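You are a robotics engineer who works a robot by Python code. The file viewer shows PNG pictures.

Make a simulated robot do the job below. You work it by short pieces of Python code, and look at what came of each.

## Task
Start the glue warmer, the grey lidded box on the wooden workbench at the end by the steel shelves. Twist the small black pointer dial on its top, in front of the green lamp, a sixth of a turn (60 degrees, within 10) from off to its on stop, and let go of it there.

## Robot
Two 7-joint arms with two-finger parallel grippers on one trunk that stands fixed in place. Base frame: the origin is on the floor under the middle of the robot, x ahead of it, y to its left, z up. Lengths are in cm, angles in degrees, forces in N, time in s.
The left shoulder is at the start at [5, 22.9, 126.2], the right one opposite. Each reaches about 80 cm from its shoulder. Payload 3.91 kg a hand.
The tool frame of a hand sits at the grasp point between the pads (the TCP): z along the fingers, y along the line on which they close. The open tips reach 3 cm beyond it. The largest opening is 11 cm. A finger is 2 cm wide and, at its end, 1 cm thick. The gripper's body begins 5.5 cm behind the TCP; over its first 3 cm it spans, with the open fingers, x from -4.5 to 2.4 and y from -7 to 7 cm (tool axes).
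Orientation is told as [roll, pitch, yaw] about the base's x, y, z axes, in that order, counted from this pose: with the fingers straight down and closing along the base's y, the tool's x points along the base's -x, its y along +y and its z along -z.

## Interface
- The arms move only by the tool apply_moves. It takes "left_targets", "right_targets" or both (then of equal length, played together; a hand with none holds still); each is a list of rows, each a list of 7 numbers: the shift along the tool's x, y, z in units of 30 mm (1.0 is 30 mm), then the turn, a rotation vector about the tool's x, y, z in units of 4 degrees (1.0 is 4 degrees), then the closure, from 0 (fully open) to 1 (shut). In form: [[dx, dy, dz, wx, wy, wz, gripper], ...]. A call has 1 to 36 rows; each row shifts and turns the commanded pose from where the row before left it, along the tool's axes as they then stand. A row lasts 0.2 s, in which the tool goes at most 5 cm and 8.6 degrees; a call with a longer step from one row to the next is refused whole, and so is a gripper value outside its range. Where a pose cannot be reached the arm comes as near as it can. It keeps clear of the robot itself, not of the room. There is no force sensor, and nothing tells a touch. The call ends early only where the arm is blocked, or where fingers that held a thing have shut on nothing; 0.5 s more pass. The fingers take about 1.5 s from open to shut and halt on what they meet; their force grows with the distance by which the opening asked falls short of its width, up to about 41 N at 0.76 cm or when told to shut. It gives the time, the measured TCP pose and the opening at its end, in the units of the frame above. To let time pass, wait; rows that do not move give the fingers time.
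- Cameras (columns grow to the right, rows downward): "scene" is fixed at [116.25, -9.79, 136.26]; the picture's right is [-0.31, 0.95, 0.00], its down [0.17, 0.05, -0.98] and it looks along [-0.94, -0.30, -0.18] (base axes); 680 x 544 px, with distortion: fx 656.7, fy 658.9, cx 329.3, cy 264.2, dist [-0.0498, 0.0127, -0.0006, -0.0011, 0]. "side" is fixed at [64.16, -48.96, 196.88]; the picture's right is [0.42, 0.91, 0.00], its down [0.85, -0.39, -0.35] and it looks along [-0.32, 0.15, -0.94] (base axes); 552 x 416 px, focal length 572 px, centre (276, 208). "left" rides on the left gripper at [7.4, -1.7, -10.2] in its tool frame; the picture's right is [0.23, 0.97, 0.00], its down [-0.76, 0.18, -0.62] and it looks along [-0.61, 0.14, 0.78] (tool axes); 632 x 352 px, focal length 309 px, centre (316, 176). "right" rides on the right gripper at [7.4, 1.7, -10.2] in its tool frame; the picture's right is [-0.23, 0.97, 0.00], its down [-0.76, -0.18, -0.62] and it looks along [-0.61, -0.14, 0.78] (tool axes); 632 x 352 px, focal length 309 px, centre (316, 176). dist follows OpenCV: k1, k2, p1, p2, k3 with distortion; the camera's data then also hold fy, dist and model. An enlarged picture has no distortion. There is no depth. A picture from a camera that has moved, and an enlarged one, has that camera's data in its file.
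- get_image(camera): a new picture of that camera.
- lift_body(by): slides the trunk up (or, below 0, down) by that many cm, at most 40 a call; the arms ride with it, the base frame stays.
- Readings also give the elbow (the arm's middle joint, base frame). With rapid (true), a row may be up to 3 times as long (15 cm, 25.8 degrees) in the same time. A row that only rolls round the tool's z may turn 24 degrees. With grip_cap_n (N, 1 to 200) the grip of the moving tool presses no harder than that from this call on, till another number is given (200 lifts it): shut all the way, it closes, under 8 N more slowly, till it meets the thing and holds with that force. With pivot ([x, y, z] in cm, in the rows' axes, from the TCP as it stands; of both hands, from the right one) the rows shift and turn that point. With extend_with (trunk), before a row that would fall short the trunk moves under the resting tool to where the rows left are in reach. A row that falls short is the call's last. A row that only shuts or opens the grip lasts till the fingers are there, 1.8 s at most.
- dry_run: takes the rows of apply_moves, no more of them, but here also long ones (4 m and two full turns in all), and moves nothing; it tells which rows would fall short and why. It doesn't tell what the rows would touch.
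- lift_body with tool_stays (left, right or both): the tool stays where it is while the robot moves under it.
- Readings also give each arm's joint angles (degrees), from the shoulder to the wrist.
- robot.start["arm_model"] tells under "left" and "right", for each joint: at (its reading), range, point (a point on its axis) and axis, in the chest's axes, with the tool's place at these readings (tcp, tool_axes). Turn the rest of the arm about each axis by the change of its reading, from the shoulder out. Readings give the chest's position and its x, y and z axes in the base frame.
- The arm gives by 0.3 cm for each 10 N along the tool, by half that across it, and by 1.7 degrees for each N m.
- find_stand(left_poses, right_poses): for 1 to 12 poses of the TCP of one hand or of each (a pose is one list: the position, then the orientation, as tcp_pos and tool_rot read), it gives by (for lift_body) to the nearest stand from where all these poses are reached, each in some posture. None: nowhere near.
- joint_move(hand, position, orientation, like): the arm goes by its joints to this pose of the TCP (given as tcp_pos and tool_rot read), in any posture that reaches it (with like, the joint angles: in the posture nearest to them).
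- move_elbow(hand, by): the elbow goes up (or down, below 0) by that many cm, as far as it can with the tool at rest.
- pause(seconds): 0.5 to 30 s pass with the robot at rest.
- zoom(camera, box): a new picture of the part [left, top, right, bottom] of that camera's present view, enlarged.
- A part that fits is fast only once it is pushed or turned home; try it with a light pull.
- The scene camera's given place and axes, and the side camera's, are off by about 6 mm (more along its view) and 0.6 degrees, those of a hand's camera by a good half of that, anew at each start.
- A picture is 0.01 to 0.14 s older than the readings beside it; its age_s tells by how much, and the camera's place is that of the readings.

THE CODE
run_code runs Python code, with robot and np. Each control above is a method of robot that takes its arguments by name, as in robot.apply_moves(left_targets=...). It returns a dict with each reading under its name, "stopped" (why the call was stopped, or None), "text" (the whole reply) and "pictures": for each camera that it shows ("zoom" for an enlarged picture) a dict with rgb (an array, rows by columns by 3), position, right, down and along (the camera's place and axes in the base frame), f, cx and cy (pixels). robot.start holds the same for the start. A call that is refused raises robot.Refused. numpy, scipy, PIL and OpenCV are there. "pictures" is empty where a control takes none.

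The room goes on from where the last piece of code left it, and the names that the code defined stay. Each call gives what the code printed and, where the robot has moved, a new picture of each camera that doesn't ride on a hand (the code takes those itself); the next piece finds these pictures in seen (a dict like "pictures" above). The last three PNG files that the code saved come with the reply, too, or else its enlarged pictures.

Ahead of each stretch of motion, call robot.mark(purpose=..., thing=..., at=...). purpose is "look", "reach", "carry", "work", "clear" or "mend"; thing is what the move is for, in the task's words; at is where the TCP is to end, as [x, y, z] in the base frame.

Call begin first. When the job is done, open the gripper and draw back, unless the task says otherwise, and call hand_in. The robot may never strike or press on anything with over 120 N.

Request:
begin()

```text
The code runs in /workdir/runs/start0.
clock: 0.0
left_tcp_pos: [34.88, -4.76, 136.05]
left_tool_rot: [-0.1, 0.0, 0.3]
left_finger_gap: 10.99
left_joint angles: [134.7, 4.5, -90.8, 77.7, -46.6, 101.1, -102.6]
left_elbow: [27.0, 23.21, 147.82]
right_tcp_pos: [30.87, -34.25, 134.78]
right_tool_rot: [0.0, 0.0, 0.0]
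right_finger_gap: 11.0
right_joint angles: [6.6, 128.2, 22.9, 107.1, -43.6, 102.1, -151.8]
right_elbow: [4.58, -46.57, 146.33]
trunk travel left (down, up): [-48.2, 2.1]
chest position: [-0.04, 0.02, 126.13]
chest axes: [[1.0, 0.0004, 0.0], [-0.0004, 1.0, 0.0], [0.0, 0.0, 1.0]]
at 0 s; pictures: scene, side
```

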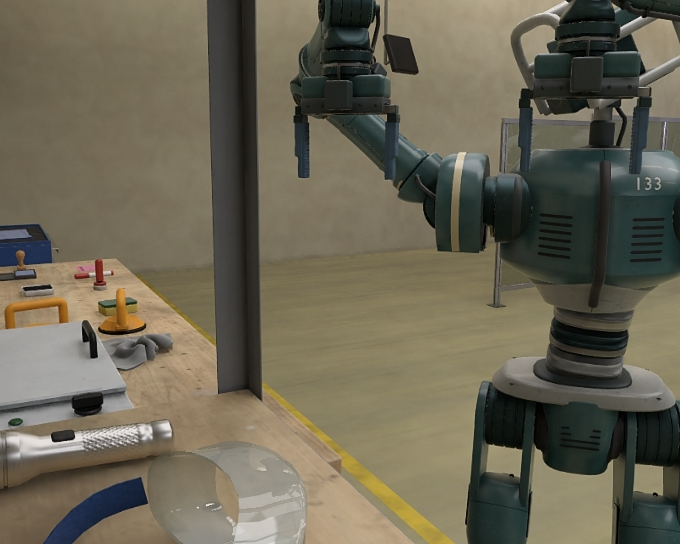

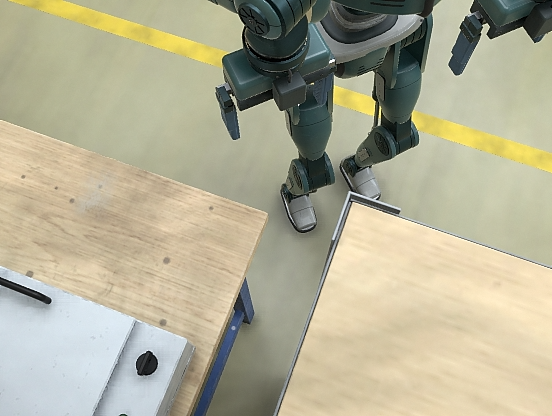

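```python
from PIL import Image
print(robot.start.keys())
print(robot.start['arm_model'])
def save(p,n): Image.fromarray(p['rgb']).save(n)
z1=robot.zoom(camera='side',box=[100,326,200,416])['pictures']['zoom']
z2=robot.zoom(camera='scene',box=[0,340,150,460])['pictures']['zoom']
r=robot.get_image(camera='right')['pictures']['right']
save(z1,'z1.png');save(z2,'z2.png');save(r,'r.png')
for z in (z1,z2,r): print({k:(v if k!='rgb' else v.shape) for k,v in z.items()})
```

```text
dict_keys(['stopped', 'text', 'clock', 'left_tcp_pos', 'left_tool_rot', 'left_finger_gap', 'left_joint angles', 'left_elbow', 'right_tcp_pos', 'right_tool_rot', 'right_finger_gap', 'right_joint angles', 'right_elbow', 'trunk travel left (down, up)', 'chest position', 'chest axes', 'pictures', 'arm_model'])
{'left': {'at': [134.66, 4.54, -90.78, 77.69, -46.56, 101.12, -102.59], 'range': [[-66.0, 170.0], [-23.0, 147.0], [-147.0, 147.0], [2.0, 144.0], [-164.0, 164.0], [-115.0, 115.0], [-172.0, 172.0]], 'point': [[5.0, 16.46, 0.0], [5.0, 22.9, 0.0], [11.59, 23.64, 6.52], [27.11, 23.36, 21.81], [30.54, 14.75, 25.03], [34.94, -4.77, 28.99], [34.94, -4.77, 23.49]], 'axis': [[0.0, -1.0, 0.0], [-0.7029, 0.0, 0.7113], [-0.7091, -0.0792, -0.7007], [0.7021, 0.0135, -0.712], [-0.2155, 0.957, -0.1944], [0.9755, 0.2198, 0.0004], [-0.0007, 0.0013, 1.0]], 'slides': [False, False, False, False, False, False, False], 'tcp': [34.95, -4.79, 9.99], 'tool_axes': [[-1.0, -0.0019, -0.0007], [-0.0019, 1.0, -0.0013], [0.0007, -0.0013, -1.0]]}, 'right': {'at': [6.61, 128.22, 22.92, 107.14, -43.57, 102.12, -151.8], 'range': [[-66.0, 170.0], [-23.0, 147.0], [-147.0, 147.0], [2.0, 144.0], [-164.0, 164.0], [-115.0, 115.0], [-172.0, 172.0]], 'point': [[5.0, -16.46, 0.0], [5.0, -22.9, 0.0], [4.34, -30.21, 5.72], [4.55, -46.77, 19.87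], [13.21, -43.7, 23.31], [30.78, -34.28, 27.61], [30.79, -34.28, 22.11]], 'axis': [[0.0, -1.0, 0.0], [-0.9934, 0.0, -0.1151], [-0.0712, -0.7857, 0.6145], [-0.4701, 0.5698, 0.674], [0.8617, 0.4617, 0.2106], [-0.4724, 0.8814, 0.0003], [0.0005, 0.0006, -1.0]], 'slides': [False, False, False, False, False, False, False], 'tcp': [30.79, -34.27, 8.61], 'tool_axes': [[-1.0, 0.0002, -0.0005], [0.0002, 1.0, 0.0006], [0.0005, 0.0006, -1.0]]}}
{'position': array([ 64.16, -48.96, 196.88]), 'right': array([0.4176, 0.9086, 0.    ]), 'down': array([ 0.8497, -0.3905, -0.3544]), 'along': array([-0.322 ,  0.148 , -0.9351]), 'f': 2641.5, 'cx': 858.4, 'cy': -545.4, 'age_s': 0.055, 'rgb': (416, 552, 3)}
{'position': array([116.25,  -9.79, 136.26]), 'right': array([-0.3054,  0.9522,  0.    ]), 'down': array([ 0.1669,  0.0535, -0.9845]), 'along': array([-0.9375, -0.3007, -0.1753]), 'f': 2897.1, 'cx': 1473.8, 'cy': -332.2, 'age_s': 0.025, 'rgb': (545, 680, 3)}
{'position': array([ 23.5 , -32.49, 144.93]), 'right': array([2.253e-01, 9.743e-01, 6.000e-04]), 'down': array([ 0.7618, -0.1765,  0.6234]), 'along': array([ 0.6074, -0.14  , -0.782 ]), 'f': 308.7, 'cx': 316.0, 'cy': 176.0, 'age_s': 0.044, 'rgb': (352, 632, 3)}
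at 0 s; pictures: z1.png, z2.png, r.png
```

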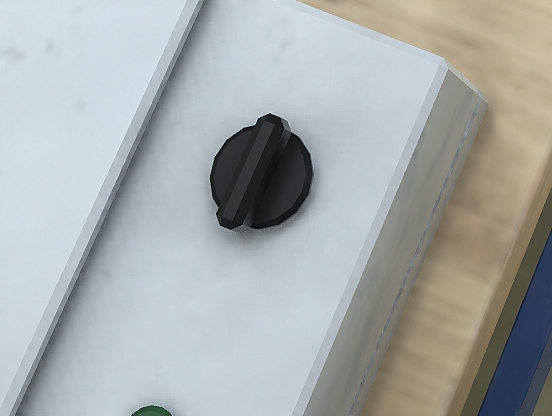

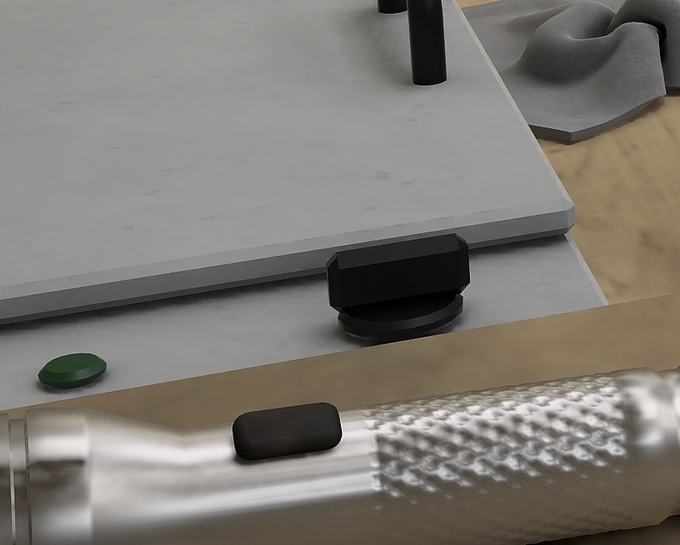

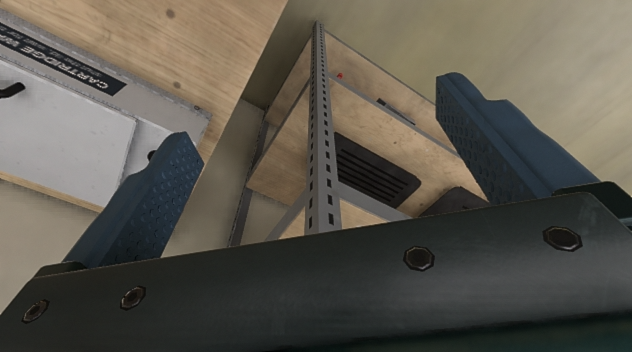

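```python
z3=robot.zoom(camera='right',box=[0,0,150,110])['pictures']['zoom']
Image.fromarray(z3['rgb'][::-1,::-1]).save('z3.png')
z4=robot.zoom(camera='right',box=[80,70,240,200])['pictures']['zoom']
save(z4,'z4.png')
l=robot.get_image(camera='left')['pictures']['left']; save(l,'l.png')
def ray(p,u,v):
    d=p['along']+p['right']*(u-p['cx'])/p['f']+p['down']*(v-p['cy'])/p.get('fy',p['f'])
    return np.array(p['position'],float),d/np.linalg.norm(d)
def tri(*rs):
    A=np.zeros((3,3));b=np.zeros(3)
    for o,d in rs:
        M=np.eye(3)-np.outer(d,d);A+=M;b+=M@o
    x=np.linalg.solve(A,b)
    return x,[np.linalg.norm(np.cross(x-o,d)) for o,d in rs]
def onz(p,u,v,z):
    o,d=ray(p,u,v);return o+d*(z-o[2])/d[2]
def proj(p,x):
    d=np.array(x)-p['position'];k=d@p['along']
    return np.array([p['cx']+p['f']*(d@p['right'])/k,p['cy']+p.get('fy',p['f'])*(d@p['down'])/k])
print('bar top',tri(ray(z1,250,171),ray(z2,397,244)))
print('near end',tri(ray(z1,271,117),ray(z2,456,235)))
print('far end',tri(ray(z1,228,224),ray(z2,337,253)))
print('lamp',tri(ray(z1,151,424),ray(z2,72,366)))
```

```text
bar top (array([ 47.79159668, -64.55547896, 104.34933961]), [np.float64(0.762248340715088), np.float64(0.7622483407150755)])
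near end (array([ 46.44822099, -63.37640105, 104.29756588]), [np.float64(0.8605114970230447), np.float64(0.8605114970230486)])
far end (array([ 49.07719829, -65.75197741, 104.38792763]), [np.float64(0.6815841583132647), np.float64(0.6815841583132688)])
lamp (array([ 53.90121632, -70.8270119 , 102.19329472]), [np.float64(0.8750655341408958), np.float64(0.8750655341408975)])
at 0 s; pictures: z3.png, z4.png, l.png
```

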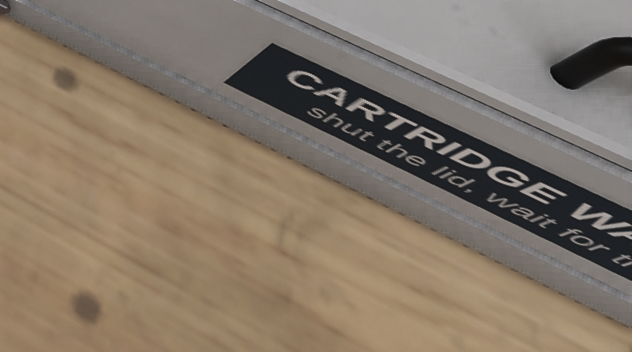

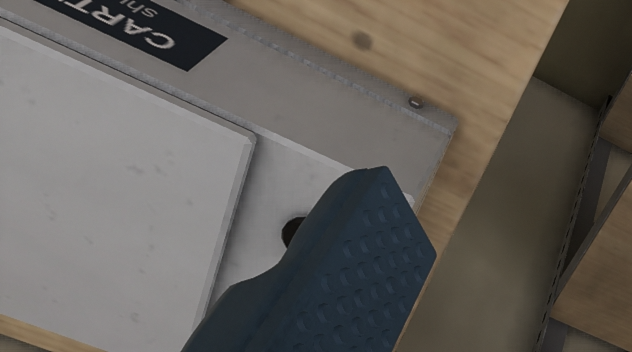

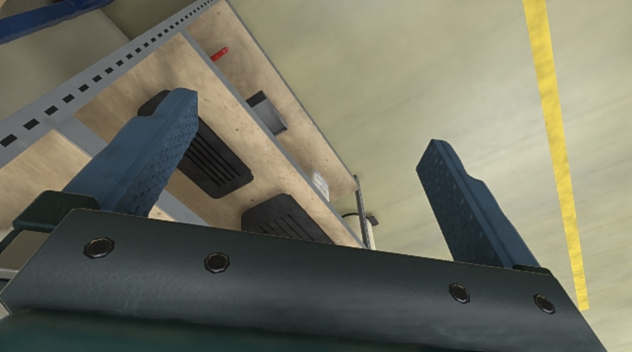

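```python
S=robot.get_image(camera='side')['pictures']['side']; C=robot.get_image(camera='scene')['pictures']['scene']
print({k:v for k,v in C.items() if k!='rgb'})
for z in (130,140,145,150,155,160,165):
    x=onz(S,349,193,z); print(z,x.round(1),proj(C,[x[0],x[1],135]).round(), proj(r,[x[0],x[1],120]).round(), onz(S,275,416,z).round(1), onz(S,552,268,z).round(1))
print('box front right corner',onz(z1,446,60,101.7),'box side edge', onz(z1,298,416,101.7))
print('lid edge',onz(z1,196,0,103),onz(z1,5,416,103))
for z in (85,90,93): print('bench corner',onz(S,268,213,z), onz(r,287,0,z),onz(S,0,120,z),onz(S,190,416,z))
z5=robot.zoom(camera='side',box=[122,345,172,383])['pictures']['zoom']
a=z5['rgb'].astype(float); Image.fromarray((255*(a/255)**0.5).astype('uint8')).resize((1104,832)).save('z5.png')
z6=robot.zoom(camera='scene',box=[60,380,116,425])['pictures']['zoom']
a=z6['rgb'].astype(float); Image.fromarray((255*(a/255)**0.5).astype('uint8')).save('z6.png')
z7=robot.zoom(camera='side',box=[0,240,234,416])['pictures']['zoom'];save(z7,'z7.png')
```

```text
{'position': array([116.25,  -9.79, 136.26]), 'right': array([-0.3054,  0.9522,  0.    ]), 'down': array([ 0.1669,  0.0535, -0.9845]), 'along': array([-0.9375, -0.3007, -0.1753]), 'f': 656.7, 'cx': 329.3, 'cy': 264.2, 'fy': 658.9, 'dist': array([-0.0498,  0.0127, -0.0006, -0.0011,  0.    ]), 'model': 'radial', 'age_s': 0.025}
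130 [ 43.1 -29.1 130. ] [364. 158.] [392. 164.] [ 63.3 -48.7 130. ] [ 62.  -11.4 130. ]
140 [ 46.3 -32.1 140. ] [330. 159.] [367. 192.] [ 63.4 -48.7 140. ] [ 62.3 -17.  140. ]
145 [ 47.9 -33.6 145. ] [313. 159.] [355. 205.] [ 63.5 -48.8 145. ] [ 62.5 -19.8 145. ]
150 [ 49.4 -35.1 150. ] [295. 159.] [345. 216.] [ 63.6 -48.8 150. ] [ 62.7 -22.6 150. ]
155 [ 51.  -36.6 155. ] [277. 159.] [335. 227.] [ 63.6 -48.8 155. ] [ 62.8 -25.5 155. ]
160 [ 52.6 -38.  160. ] [258. 159.] [325. 238.] [ 63.7 -48.8 160. ] [ 63.  -28.3 160. ]
165 [ 54.1 -39.5 165. ] [238. 159.] [316. 247.] [ 63.8 -48.8 165. ] [ 63.1 -31.1 165. ]
box front right corner [ 46.13624937 -56.76598196 101.7       ] box side edge [ 55.09556053 -65.67665481 101.7       ]
lid edge [ 40.76346696 -63.90171287 103.        ] [ 51.13266069 -74.34004805 103.        ]
bench corner [ 25.95104644 -33.23518898  85.        ] [ 31.50352176 -39.38667628  85.        ] [-19.00239448 -78.26885116  85.        ] [ 56.21244759 -62.71797323  85.        ]
bench corner [ 27.65863285 -33.93794243  90.        ] [ 30.83578259 -38.81128196  90.        ] [-15.28580552 -76.95901691  90.        ] [ 56.56762958 -62.10311923  90.        ]
bench corner [ 28.6831847  -34.35959449  93.        ] [ 30.43513908 -38.46604537  93.        ] [-13.05585215 -76.17311636  93.        ] [ 56.78073878 -61.73420682  93.        ]
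at 0 s; pictures: z5.png, z6.png, z7.png
```

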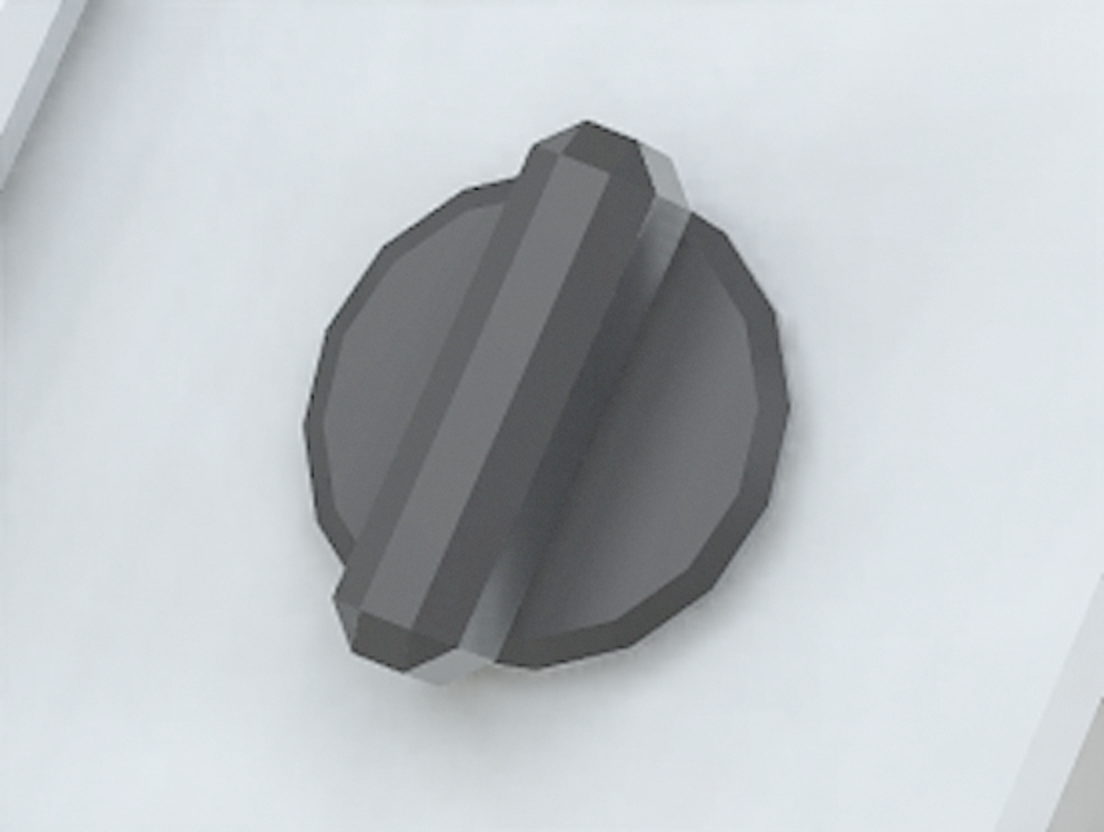

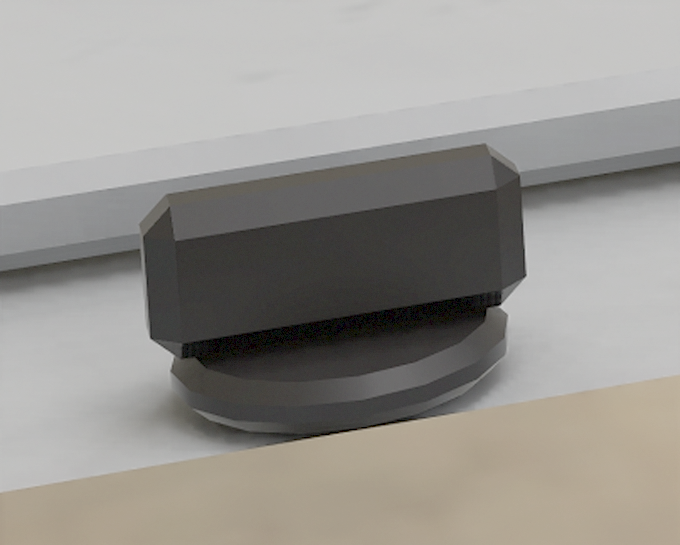

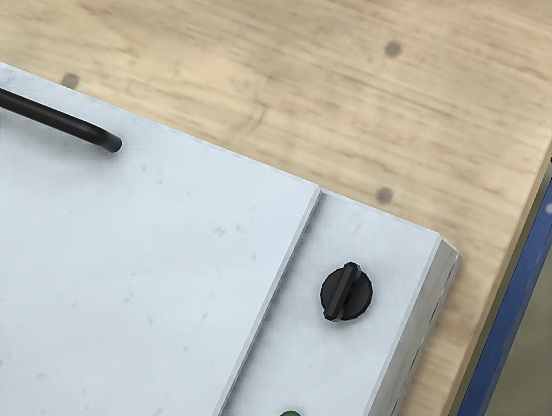

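```python
from scipy.spatial.transform import Rotation as Ro, Slerp
R0=np.diag([-1.,1,-1])
def Rof(rpy): return Ro.from_euler('xyz',rpy,degrees=True).as_matrix()@R0
def rows_from(p0,R_0,poses,grips):
    rows=[];p=np.array(p0,float);R=R_0
    for (q,Q),g in zip(poses,grips):
        d=R.T@(np.array(q)-p)/3
        w=Ro.from_matrix(R.T@Q).as_rotvec(degrees=True)/4
        rows.append([*map(float,d),*map(float,w),float(g)]);p=np.array(q,float);R=Q
    return rows
def line(p0,r0,p1,r1,n,g0,g1,ease=True):
    p0=np.array(p0,float);p1=np.array(p1,float)
    sl=Slerp([0,1],Ro.from_matrix([Rof(r0),Rof(r1)]))
    t=np.arange(1,n+1)/n
    s=(0.5*t+0.5*(3*t**2-2*t**3)) if ease else t
    s=np.clip(s,0,1)
    return rows_from(p0,Rof(r0),[(p0+(p1-p0)*k,sl(k).as_matrix()) for k in s],g0+(g1-g0)*t)
st=robot.start
a=onz(z5,585/2,164/2,104.3);b=onz(z5,390/2,621/2,104.3);print(a,b,np.degrees(np.arctan2(*(b-a)[1::-1])))
p0,r0=st['right_tcp_pos'],st['right_tool_rot']
A=line(p0,r0,[47.8,-64.5,112],[0,0,-44],14,0,0.6)
B=line([47.8,-64.5,112],[0,0,-44],[47.8,-64.5,105.8],[0,0,-44],3,.6,.6)
for y in (-106,18):
    Cc=line([47.8,-64.5,105.8],[0,0,-44],[47.8,-64.5,105.8],[0,0,y],10,.6,.6)
    print(robot.dry_run(right_targets=A+B+Cc)['text'])
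print(robot.find_stand(right_poses=[[47.8,-64.5,112,0,0,-44],[47.8,-64.5,105.8,0,0,-44],[47.8,-64.5,105.8,0,0,-106],[48.5,-65.2,105.8,0,0,-106]])['text'])
```

```text
[ 46.06088174 -62.82236219 104.3       ] [ 48.47490072 -65.18533125 104.3       ] -44.38772416691944
right hand would fall short: row 17 (row 17: joint 1, 7 at its end (1 is at the shoulder); short by 1.0 cm and 0.0 degrees; another posture of the arm reaches the last pose; with extend_with the robot looks for a place from which the rows are in reach)
right hand would fall short: row 17, 19, 20, 21, 22, 23, 24, 25, 26, 27 (row 17: joint 1, 7 at its end (1 is at the shoulder); short by 1.0 cm and 0.0 degrees; another posture of the arm reaches the last pose; with extend_with the robot looks for a place from which the rows are in reach)
by: None
at 0 s; pictures: scene, side
```

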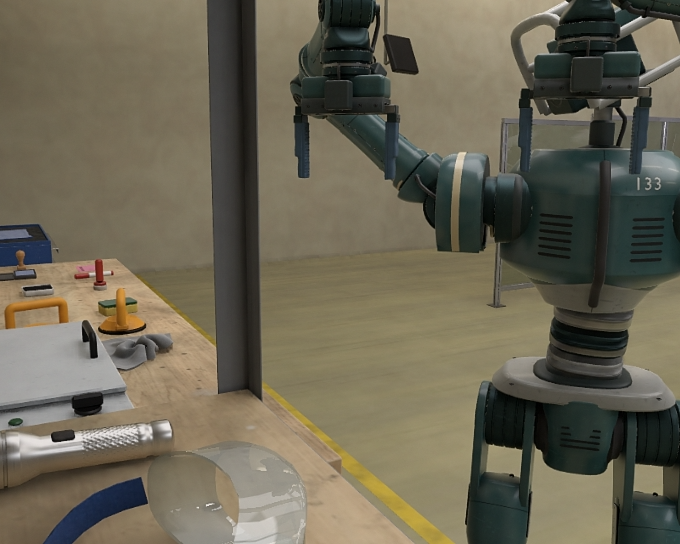

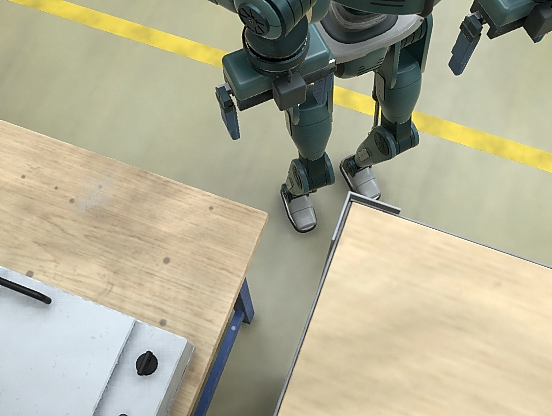

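```python
M=st['arm_model']['right']
def fk(q,chest=np.array([-0.04,0.02,126.13])):
    T=np.eye(4);pts=[]
    for i in range(7):
        p=np.array(M['point'][i]);ax=np.array(M['axis'][i]);ax=ax/np.linalg.norm(ax)
        pts.append(T[:3,:3]@p+T[:3,3]+chest)
        R=Ro.from_rotvec(ax*np.radians(q[i]-M['at'][i])).as_matrix()
        Ti=np.eye(4);Ti[:3,:3]=R;Ti[:3,3]=p-R@p;T=T@Ti
    return T[:3,:3]@np.array(M['tcp'])+T[:3,3]+chest,T[:3,:3]@np.array(M['tool_axes']).T,pts
def rpy(R): return Ro.from_matrix(R@R0.T).as_euler('xyz',degrees=True)
def Rz(a): return Ro.from_euler('z',a,degrees=True).as_matrix()
def lean(a,head=-44.4):
    # fingers lean outward along heading by a
    ax=np.array([np.sin(np.radians(head)),-np.cos(np.radians(head)),0])
    return Ro.from_rotvec(ax*np.radians(a)).as_matrix()
def plan(yaw,ln,turn,tip=np.array([47.6,-64.3,102.9]),n=14):
    Rg=lean(ln)@Rz(yaw)@R0
    pg=tip-3*Rg[:,2]; ph=pg+[0,0,6]
    poses=[]
    for t in np.arange(1,n+1)/n:
        poses.append((np.array(p0)+(ph-np.array(p0))*t,lean(ln*t)@Rz(yaw*t)@R0))
    poses+= [(pg+[0,0,3],Rg),(pg,Rg)]
    for t in np.arange(1,9)/8:
        R=Rz(turn*t)@Rg;poses.append((tip-3*R[:,2],R))
    return rows_from(p0,Rof(r0),poses,[.6]*len(poses))
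print((lean(10)@R0)[:,2])
for yaw in (-44.4,-224.4):
    for ln in (0,6,10,15):
        for turn in (-64,64):
            print(yaw,ln,turn,robot.dry_run(right_targets=plan(yaw,ln,turn))['text'][:260])
```

```text
[ 0.12406688 -0.12149526 -0.98480775]
-44.4 0 -64 every row is in reach
-44.4 0 64 right hand would fall short: row 17, 18, 19, 20, 21, 22, 23, 24 (row 17: joint 1, 7 at its end (1 is at the shoulder); short by 0.2 cm and 8.0 degrees; another posture of the arm reaches the last pose; with extend_with the robot looks for a place from which th
-44.4 6 -64 every row is in reach
-44.4 6 64 right hand would fall short: row 19, 20, 21, 22, 23, 24 (row 19: joint 1, 7 at its end (1 is at the shoulder); short by 0.2 cm and 8.0 degrees; another posture of the arm reaches the last pose; with extend_with the robot looks for a place from which the rows a
-44.4 10 -64 every row is in reach
-44.4 10 64 right hand would fall short: row 19, 20, 21, 22, 23, 24 (row 19: joint 1, 7 at its end (1 is at the shoulder); short by 0.2 cm and 4.0 degrees; another posture of the arm reaches the last pose; with extend_with the robot looks for a place from which the rows a
-44.4 15 -64 every row is in reach
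-44.4 15 64 right hand would fall short: row 20, 21, 22, 23, 24 (row 20: joint 1, 7 at its end (1 is at the shoulder); short by 0.2 cm and 7.0 degrees; another posture of the arm reaches the last pose; with extend_with the robot looks for a place from which the rows are i
-224.4 0 -64 every row is in reach
-224.4 0 64 every row is in reach
-224.4 6 -64 every row is in reach
-224.4 6 64 every row is in reach
-224.4 10 -64 every row is in reach
-224.4 10 64 every row is in reach
-224.4 15 -64 every row is in reach
-224.4 15 64 every row is in reach
at 0 s; pictures: scene, side
```

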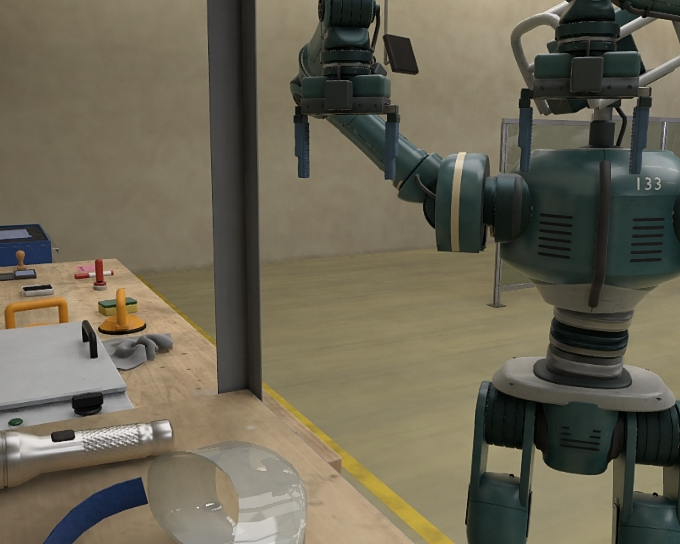

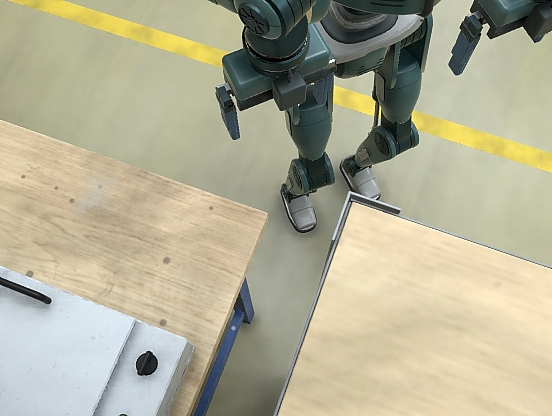

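```python
z8=robot.zoom(camera='scene',box=[260,0,485,180])['pictures']['zoom'];save(z8,'z8.png')
z9=robot.zoom(camera='side',box=[190,0,390,150])['pictures']['zoom'];save(z9,'z9.png')
LN=5;YAW=-224.4
Rg=lean(LN)@Rz(YAW)@R0
tip=np.array([47.5,-64.2,102.9]);pg=tip-3*Rg[:,2];ph=pg+[0,0,5]
n=29
w=np.ones(n);w[0]=w[-1]=.35;w[1]=w[-2]=.75;s=np.cumsum(w)/w.sum()
P0=np.array(p0);P1=np.array([33,-55,124.])
poses=[((1-t)**2*P0+2*t*(1-t)*P1+t*t*ph,lean(LN*t)@Rz(YAW*t)@R0) for t in s]
app=rows_from(p0,Rof(r0),poses,0.66*s)
print(np.linalg.norm(np.array(app)[:,3:6],axis=1).max()*4, min(np.hypot(p[0]-53,p[1]+38.5) for p,_ in poses))
for turn in (-64,64):
    ps=poses+[(pg,Rg)]+[(tip-3*(Rz(turn*t)@Rg)[:,2],Rz(turn*t)@Rg) for t in (.25,.5,.75,1)]
    print(robot.dry_run(right_targets=rows_from(p0,Rof(r0),ps,[.66]*len(ps)))['text'])
```

```text
8.252044152035953 20.999940687061677
every row is in reach
every row is in reach
at 0 s; pictures: scene, side, z8.png, z9.png
```

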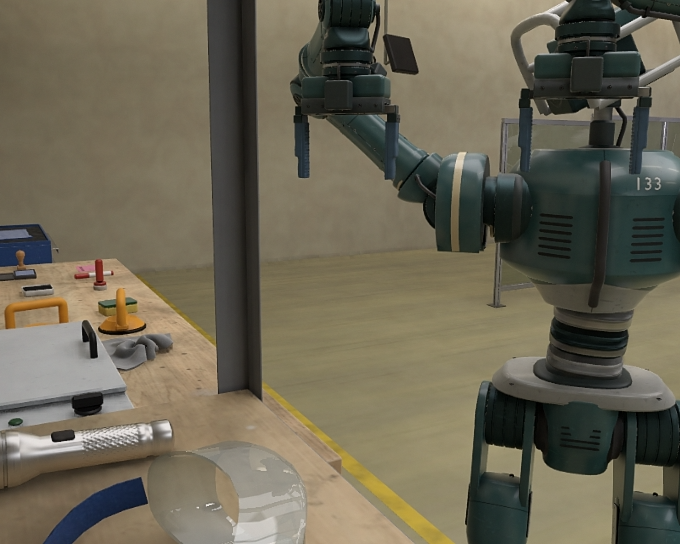

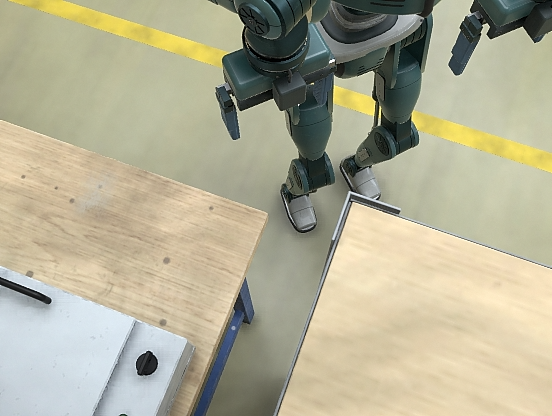

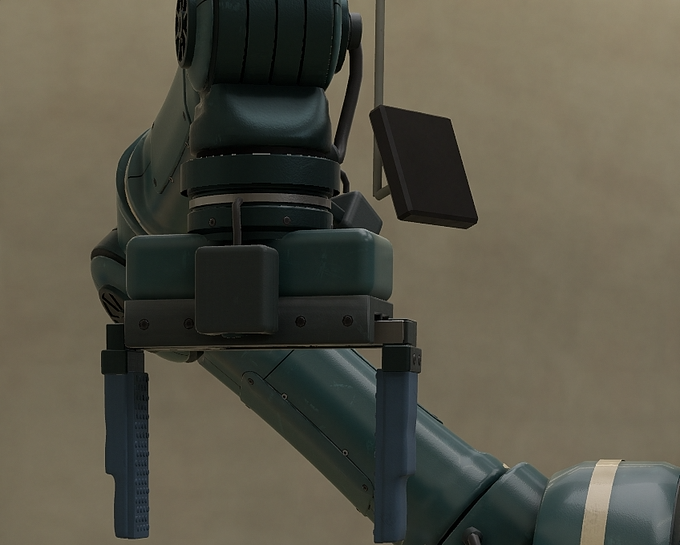

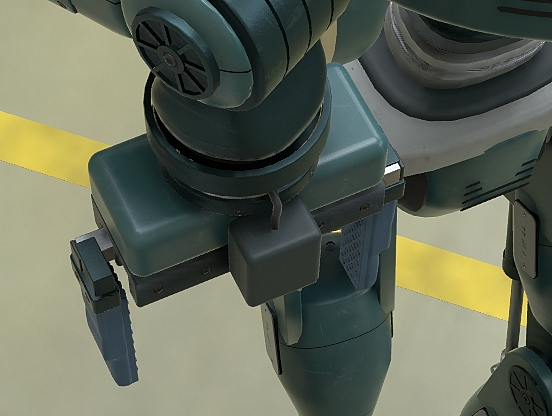

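```python
robot.mark(purpose='reach',thing='black pointer dial of the glue warmer',at=[float(v) for v in pg])
m=robot.apply_moves(right_targets=app);print(m['text'])
h=robot.get_image(camera='right')['pictures']['right'];save(h,'h.png')
c=proj(h,[47.5,-64.2,104]);print(c)
hz=robot.zoom(camera='right',box=[int(c[0]-90),int(c[1]-50),int(c[0]+90),int(c[1]+50)])['pictures']['zoom']
def gam(p,n,g=.55,k=1):
    a=p['rgb'].astype(float);im=Image.fromarray((255*(a/255)**g).astype('uint8'));im.resize((im.width*k,im.height*k),Image.BICUBIC).save(n)
gam(hz,'hz.png',k=2)
sz=robot.zoom(camera='scene',box=[20,320,160,432])['pictures']['zoom'];gam(sz,'sz.png')
```

```text
clock: 6.3
left_tcp_pos: [34.88, -4.75, 136.05]
left_tool_rot: [-0.1, 0.0, 0.3]
left_finger_gap: 10.99
left_joint angles: [134.7, 4.5, -90.7, 77.6, -46.5, 101.2, -102.6]
left_elbow: [27.0, 23.21, 147.82]
right_tcp_pos: [47.28, -63.85, 110.85]
right_tool_rot: [-0.4, 5.0, 135.4]
right_finger_gap: 3.7
right_joint angles: [-50.8, 132.1, -3.7, 48.2, -26.8, 66.5, 11.2]
right_elbow: [22.29, -45.88, 137.5]
right joints allow a turn about the tool's z of: [170.0, -190.0]
trunk travel left (down, up): [-48.2, 2.1]
chest position: [-0.01, 0.02, 126.1]
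chest axes: [[1.0, 0.0, 0.0], [0.0, 1.0, 0.0], [0.0, 0.0, 1.0]]
[317.86280844 100.31522062]
at 6 s; pictures: scene, side, h.png, hz.png, sz.png
```

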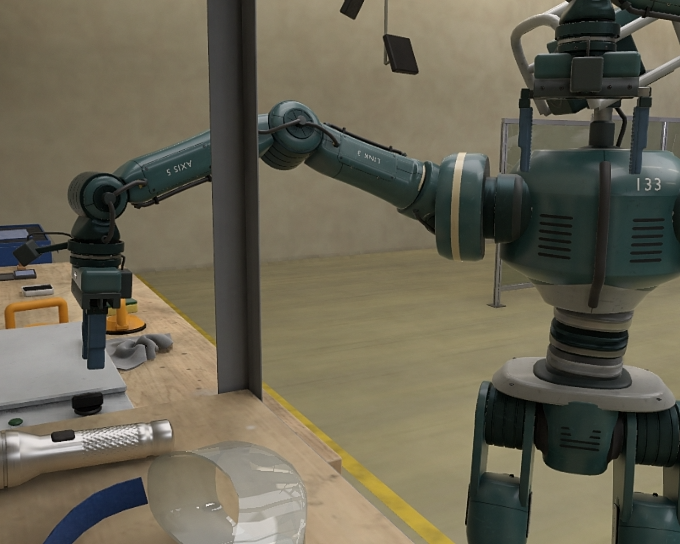

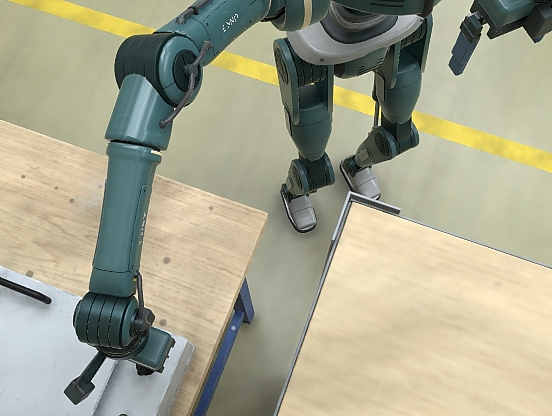

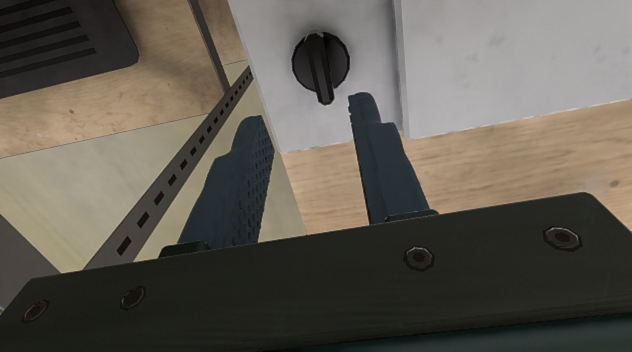

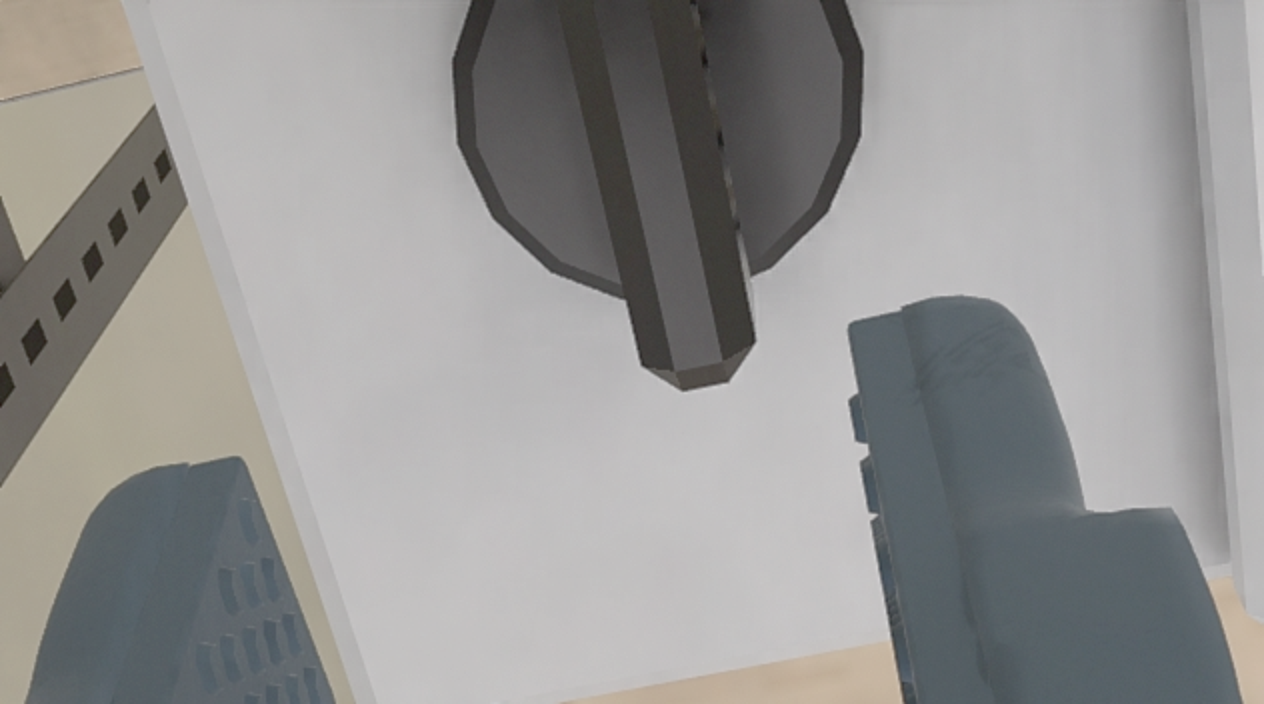

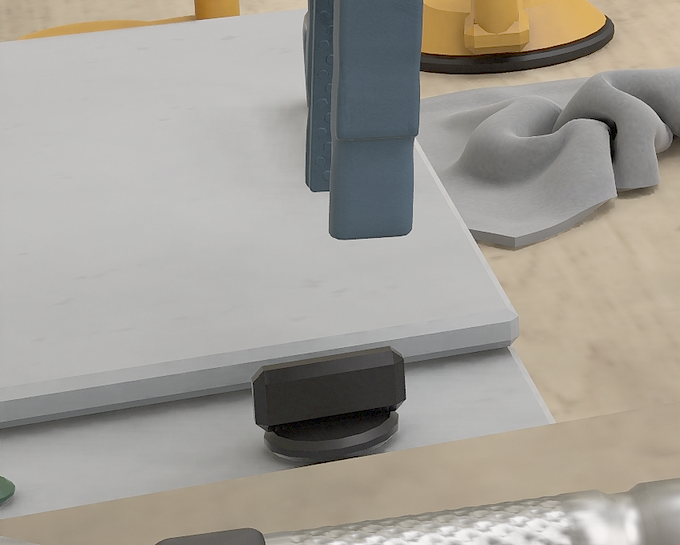

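```python
pt=np.array(m['right_tcp_pos']);Rt=Rof(m['right_tool_rot'])
g=m['right_finger_gap']/2
for sy in (-1,1):
    print('hand',proj(hz,pt+Rt@[1,sy*g,3])*2, proj(hz,pt+Rt@[0.9,sy*g,3])*2)
    for sx in (-1,1): print(' scene',sy,sx,proj(sz,pt+Rt@[sx,sy*g,3]),proj(sz,pt+Rt@[sx,sy*(g+1),3]))
hz2=robot.zoom(camera='right',box=[230,18,410,118])['pictures']['zoom'];gam(hz2,'hz2.png',k=2)
gam(sz,'sz.png',k=2)
```

```text
hand [319.50317021 500.82701947] [324.07078547 513.46252069]
 scene -1 -1 [421.59449955 248.20725039] [427.76676374 259.05206228]
 scene -1 1 [343.89563953 253.57991668] [349.31844508 264.60449944]
hand [853.63569109 385.94370384] [856.11263536 399.51947059]
 scene 1 -1 [399.82422361 209.95636873] [394.21258863 200.09659543]
 scene 1 1 [324.77892885 214.71557657] [319.8538521  204.70287821]
at 6 s; pictures: hz2.png, sz.png
```

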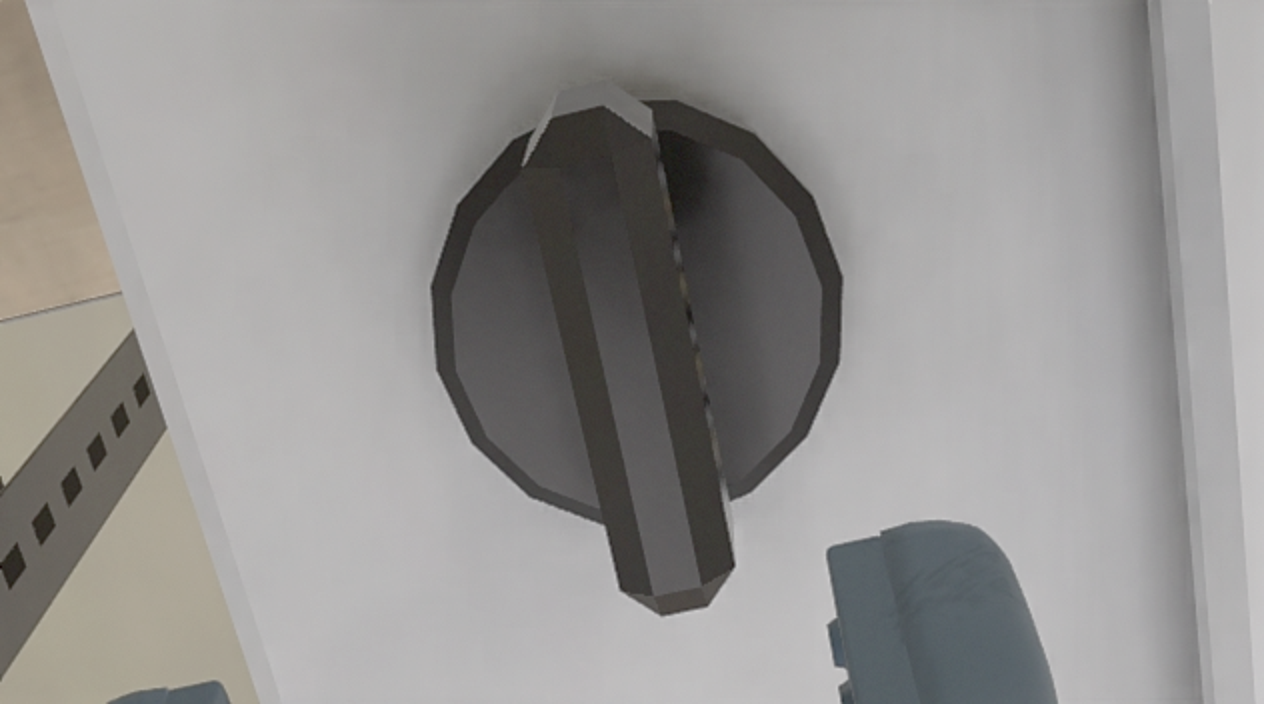

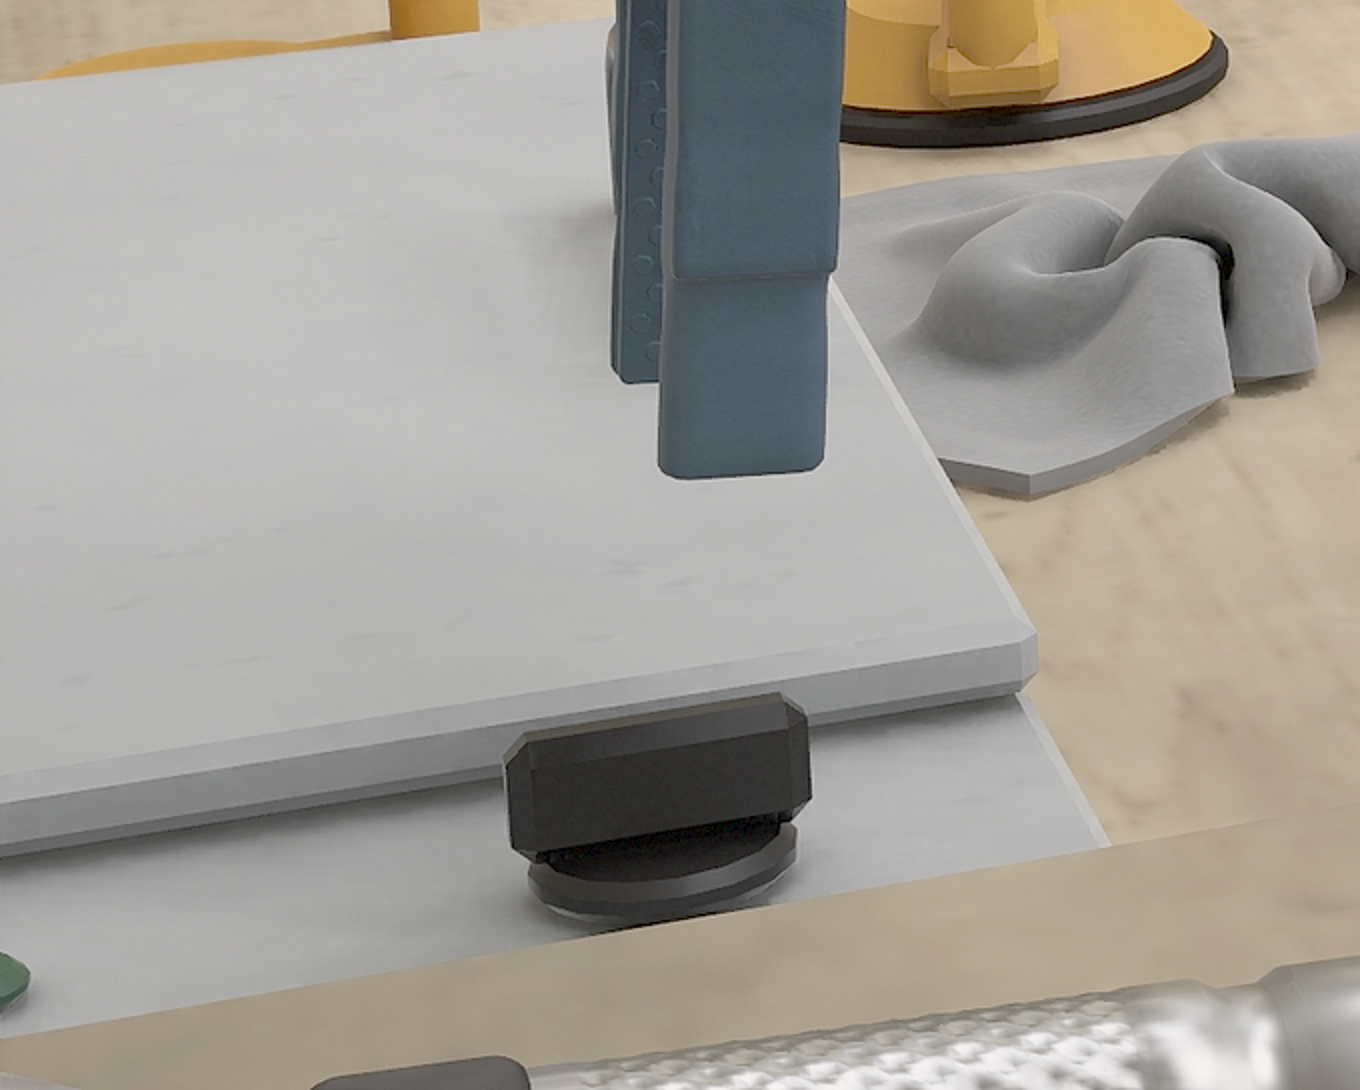

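```python
def corr(p,X,uv):
    o,d=ray(p,*uv);k=(X-o)@d;return X-(o+d*k)
def sh(p,dv): q=dict(p);q['position']=p['position']+dv;return q
dS=corr(sz,pt+Rt@[0,-(g+1),3],(371.5,238))
dH=(corr(hz,pt+Rt@[1,-g-.2,3],(120,228.5))+corr(hz,pt+Rt@[1,g+.2,3],(425,161.5)))/2
dHt=Rt.T@dH
print(dS,dH)
H=sh(hz2,dH);Z=sh(z6,dS)
near=tri(ray(H,676/2,592/2),ray(Z,486,146));far=tri(ray(H,581/2,112/2),ray(Z,166,196))
print('near',near,'far',far)
print('mid',(near[0]+far[0])/2)
zt=(near[0][2]+far[0][2])/2
a=onz(H,676/2,592/2,zt);b=onz(H,581/2,112/2,zt);print(np.degrees(np.arctan2(*(b-a)[1::-1])),np.linalg.norm(b-a))
print('disc top',tri(ray(H,637/2,310/2),ray(Z,340,330)))
print('lid corner',tri(ray(sh(h,dH),410,137),ray(sh(sz,dS),1020/2,620/2)))
print('side check',onz(z5,585/2,164/2,zt),onz(z5,390/2,621/2,zt))
```

```text
[-0.07778118  0.43733316 -0.64292195] [-0.41593968  0.13051712  0.10128553]
near (array([ 46.44829227, -64.02422644, 103.4464767 ]), [np.float64(0.02360239774568549), np.float64(0.02360239774566266)]) far (array([ 49.00297753, -66.64647423, 103.40975893]), [np.float64(0.313334298011978), np.float64(0.31333429801196516)])
mid [ 47.7256349  -65.33535034 103.42811781]
-45.89430514430882 3.962044749750456
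disc top (array([ 47.69374574, -65.3395436 , 101.52487627]), [np.float64(0.17147818594197628), np.float64(0.17147818594198422)])
lid corner (array([ 39.88941428, -64.71930554, 102.14922927]), [np.float64(0.020475255547424985), np.float64(0.02047525554741437)])
side check [ 45.89043133 -62.95291249 103.42811781] [ 48.3271846  -65.33813506 103.42811781]
at 6 s; pictures: none, as the robot has not moved
```

```python
tip=np.array([47.70,-65.33,102.05]);Rg=lean(LN,-45)@Rz(-225)@R0;pg=tip-3*Rg[:,2]
poses=[]
for a_,b_ in ((.3,.12),(.7,.35),(.95,.62),(1,.86),(1,1)):
    p=pt+(pg-pt)*[a_,a_,b_];poses.append((p,Rg))
ok=True
for turn in (-64,64):
    ps=poses+[(tip-3*(Rz(turn*t)@Rg)[:,2],Rz(turn*t)@Rg) for t in np.arange(1,11)/10]
    t_=robot.dry_run(right_targets=rows_from(pt,Rt,ps,[.66]*len(ps)))['text'];print(t_);ok&=t_.startswith('every')
if ok:
    robot.mark(purpose='reach',thing='black pointer dial of the glue warmer',at=[float(v) for v in pg])
    m=robot.apply_moves(right_targets=rows_from(pt,Rt,poses,[.66,.68,.71,.74,.76]));print(m['text'])
    h=robot.get_image(camera='right')['pictures']['right']
    hz=robot.zoom(camera='right',box=[216,58,396,158])['pictures']['zoom'];gam(hz,'hz.png',k=2)
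    sz=robot.zoom(camera='scene',box=[0,330,140,442])['pictures']['zoom'];gam(sz,'sz.png',k=2)
```

```text
every row is in reach
right hand would fall short: row 15 (row 15: joint 1 at its end (1 is at the shoulder); short by 0.2 cm and 6.0 degrees; another posture of the arm reaches the last pose; with extend_with the robot looks for a place from which the rows are in reach)
at 6 s; pictures: scene, side
```

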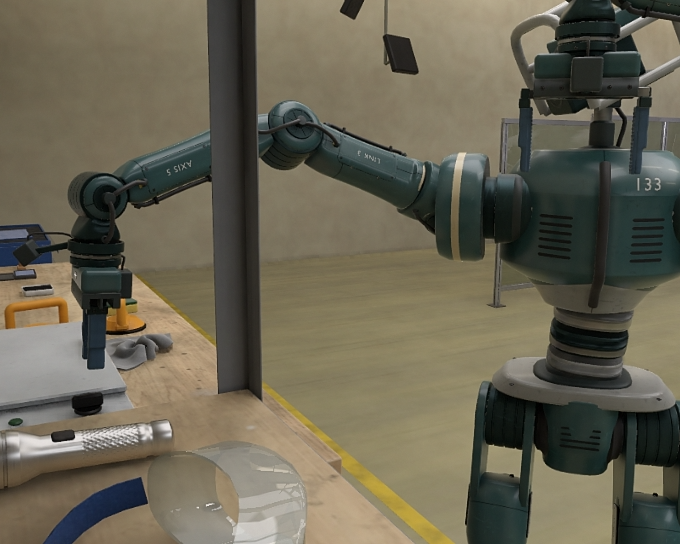

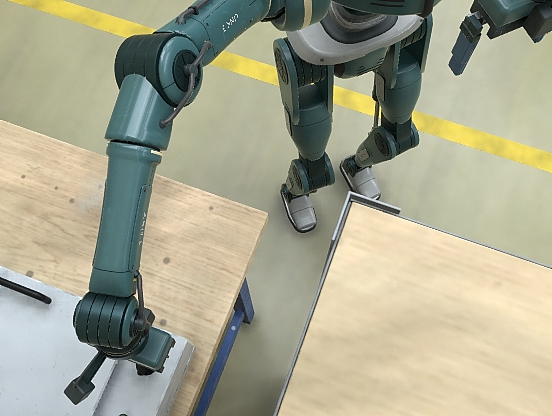

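```python
for LN in (9,11,13):
    cen=np.array([47.70,-65.33,102.65]);Rg=lean(LN,-45)@Rz(-225)@R0;pg=cen-2.45*Rg[:,2]
    sl=Slerp([0,1],Ro.from_matrix([Rt,Rg]))
    poses=[(pt+(pg-pt)*[a_,a_,b_],sl(a_).as_matrix()) for a_,b_ in ((.3,.12),(.7,.35),(.95,.62),(1,.86),(1,1))]
    ok=True
    for turn in (-68,68):
        ps=poses+[(cen-2.45*(Rz(turn*t)@Rg)[:,2],Rz(turn*t)@Rg) for t in np.arange(1,11)/10]
        t_=robot.dry_run(right_targets=rows_from(pt,Rt,ps,[.66]*len(ps)))['text'];print(LN,t_);ok&=t_.startswith('every')
    if ok: break
if ok:
    robot.mark(purpose='reach',thing='black pointer dial of the glue warmer',at=[float(v) for v in pg])
    m=robot.apply_moves(right_targets=rows_from(pt,Rt,poses,[.66,.68,.71,.74,.74]));print(m['text'])
    h=robot.get_image(camera='right')['pictures']['right']
    hz=robot.zoom(camera='right',box=[196,53,416,183])['pictures']['zoom'];gam(hz,'hz.png',k=2)
    sz=robot.zoom(camera='scene',box=[0,330,140,442])['pictures']['zoom'];gam(sz,'sz.png',k=2)
```

```text
9 right hand would fall short: row 15 (row 15: joint 1 at its end (1 is at the shoulder); short by 0.2 cm and 6.0 degrees; another posture of the arm reaches the last pose; with extend_with the robot looks for a place from which the rows are in reach)
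9 every row is in reach
11 right hand would fall short: row 15 (row 15: joint 1 at its end (1 is at the shoulder); short by 0.1 cm and 3.0 degrees; another posture of the arm reaches the last pose; with extend_with the robot looks for a place from which the rows are in reach)
11 every row is in reach
13 every row is in reach
13 every row is in reach
clock: 7.8
left_tcp_pos: [34.88, -4.76, 136.05]
left_tool_rot: [-0.1, 0.0, 0.3]
left_finger_gap: 10.99
left_joint angles: [134.7, 4.5, -90.7, 77.6, -46.5, 101.2, -102.6]
left_elbow: [27.0, 23.21, 147.82]
right_tcp_pos: [47.31, -65.08, 104.99]
right_tool_rot: [0.2, 12.7, 135.5]
right_finger_gap: 2.91
right_joint angles: [-52.7, 130.0, -5.4, 56.9, -30.1, 48.6, 14.3]
right_elbow: [21.81, -46.64, 136.41]
right joints allow a turn about the tool's z of: [180.0, -200.0]
trunk travel left (down, up): [-48.2, 2.1]
chest position: [-0.01, 0.02, 126.1]
chest axes: [[1.0, 0.0, 0.0], [0.0, 1.0, 0.0], [0.0, 0.0, 1.0]]
at 8 s; pictures: scene, side, hz.png, sz.png
```

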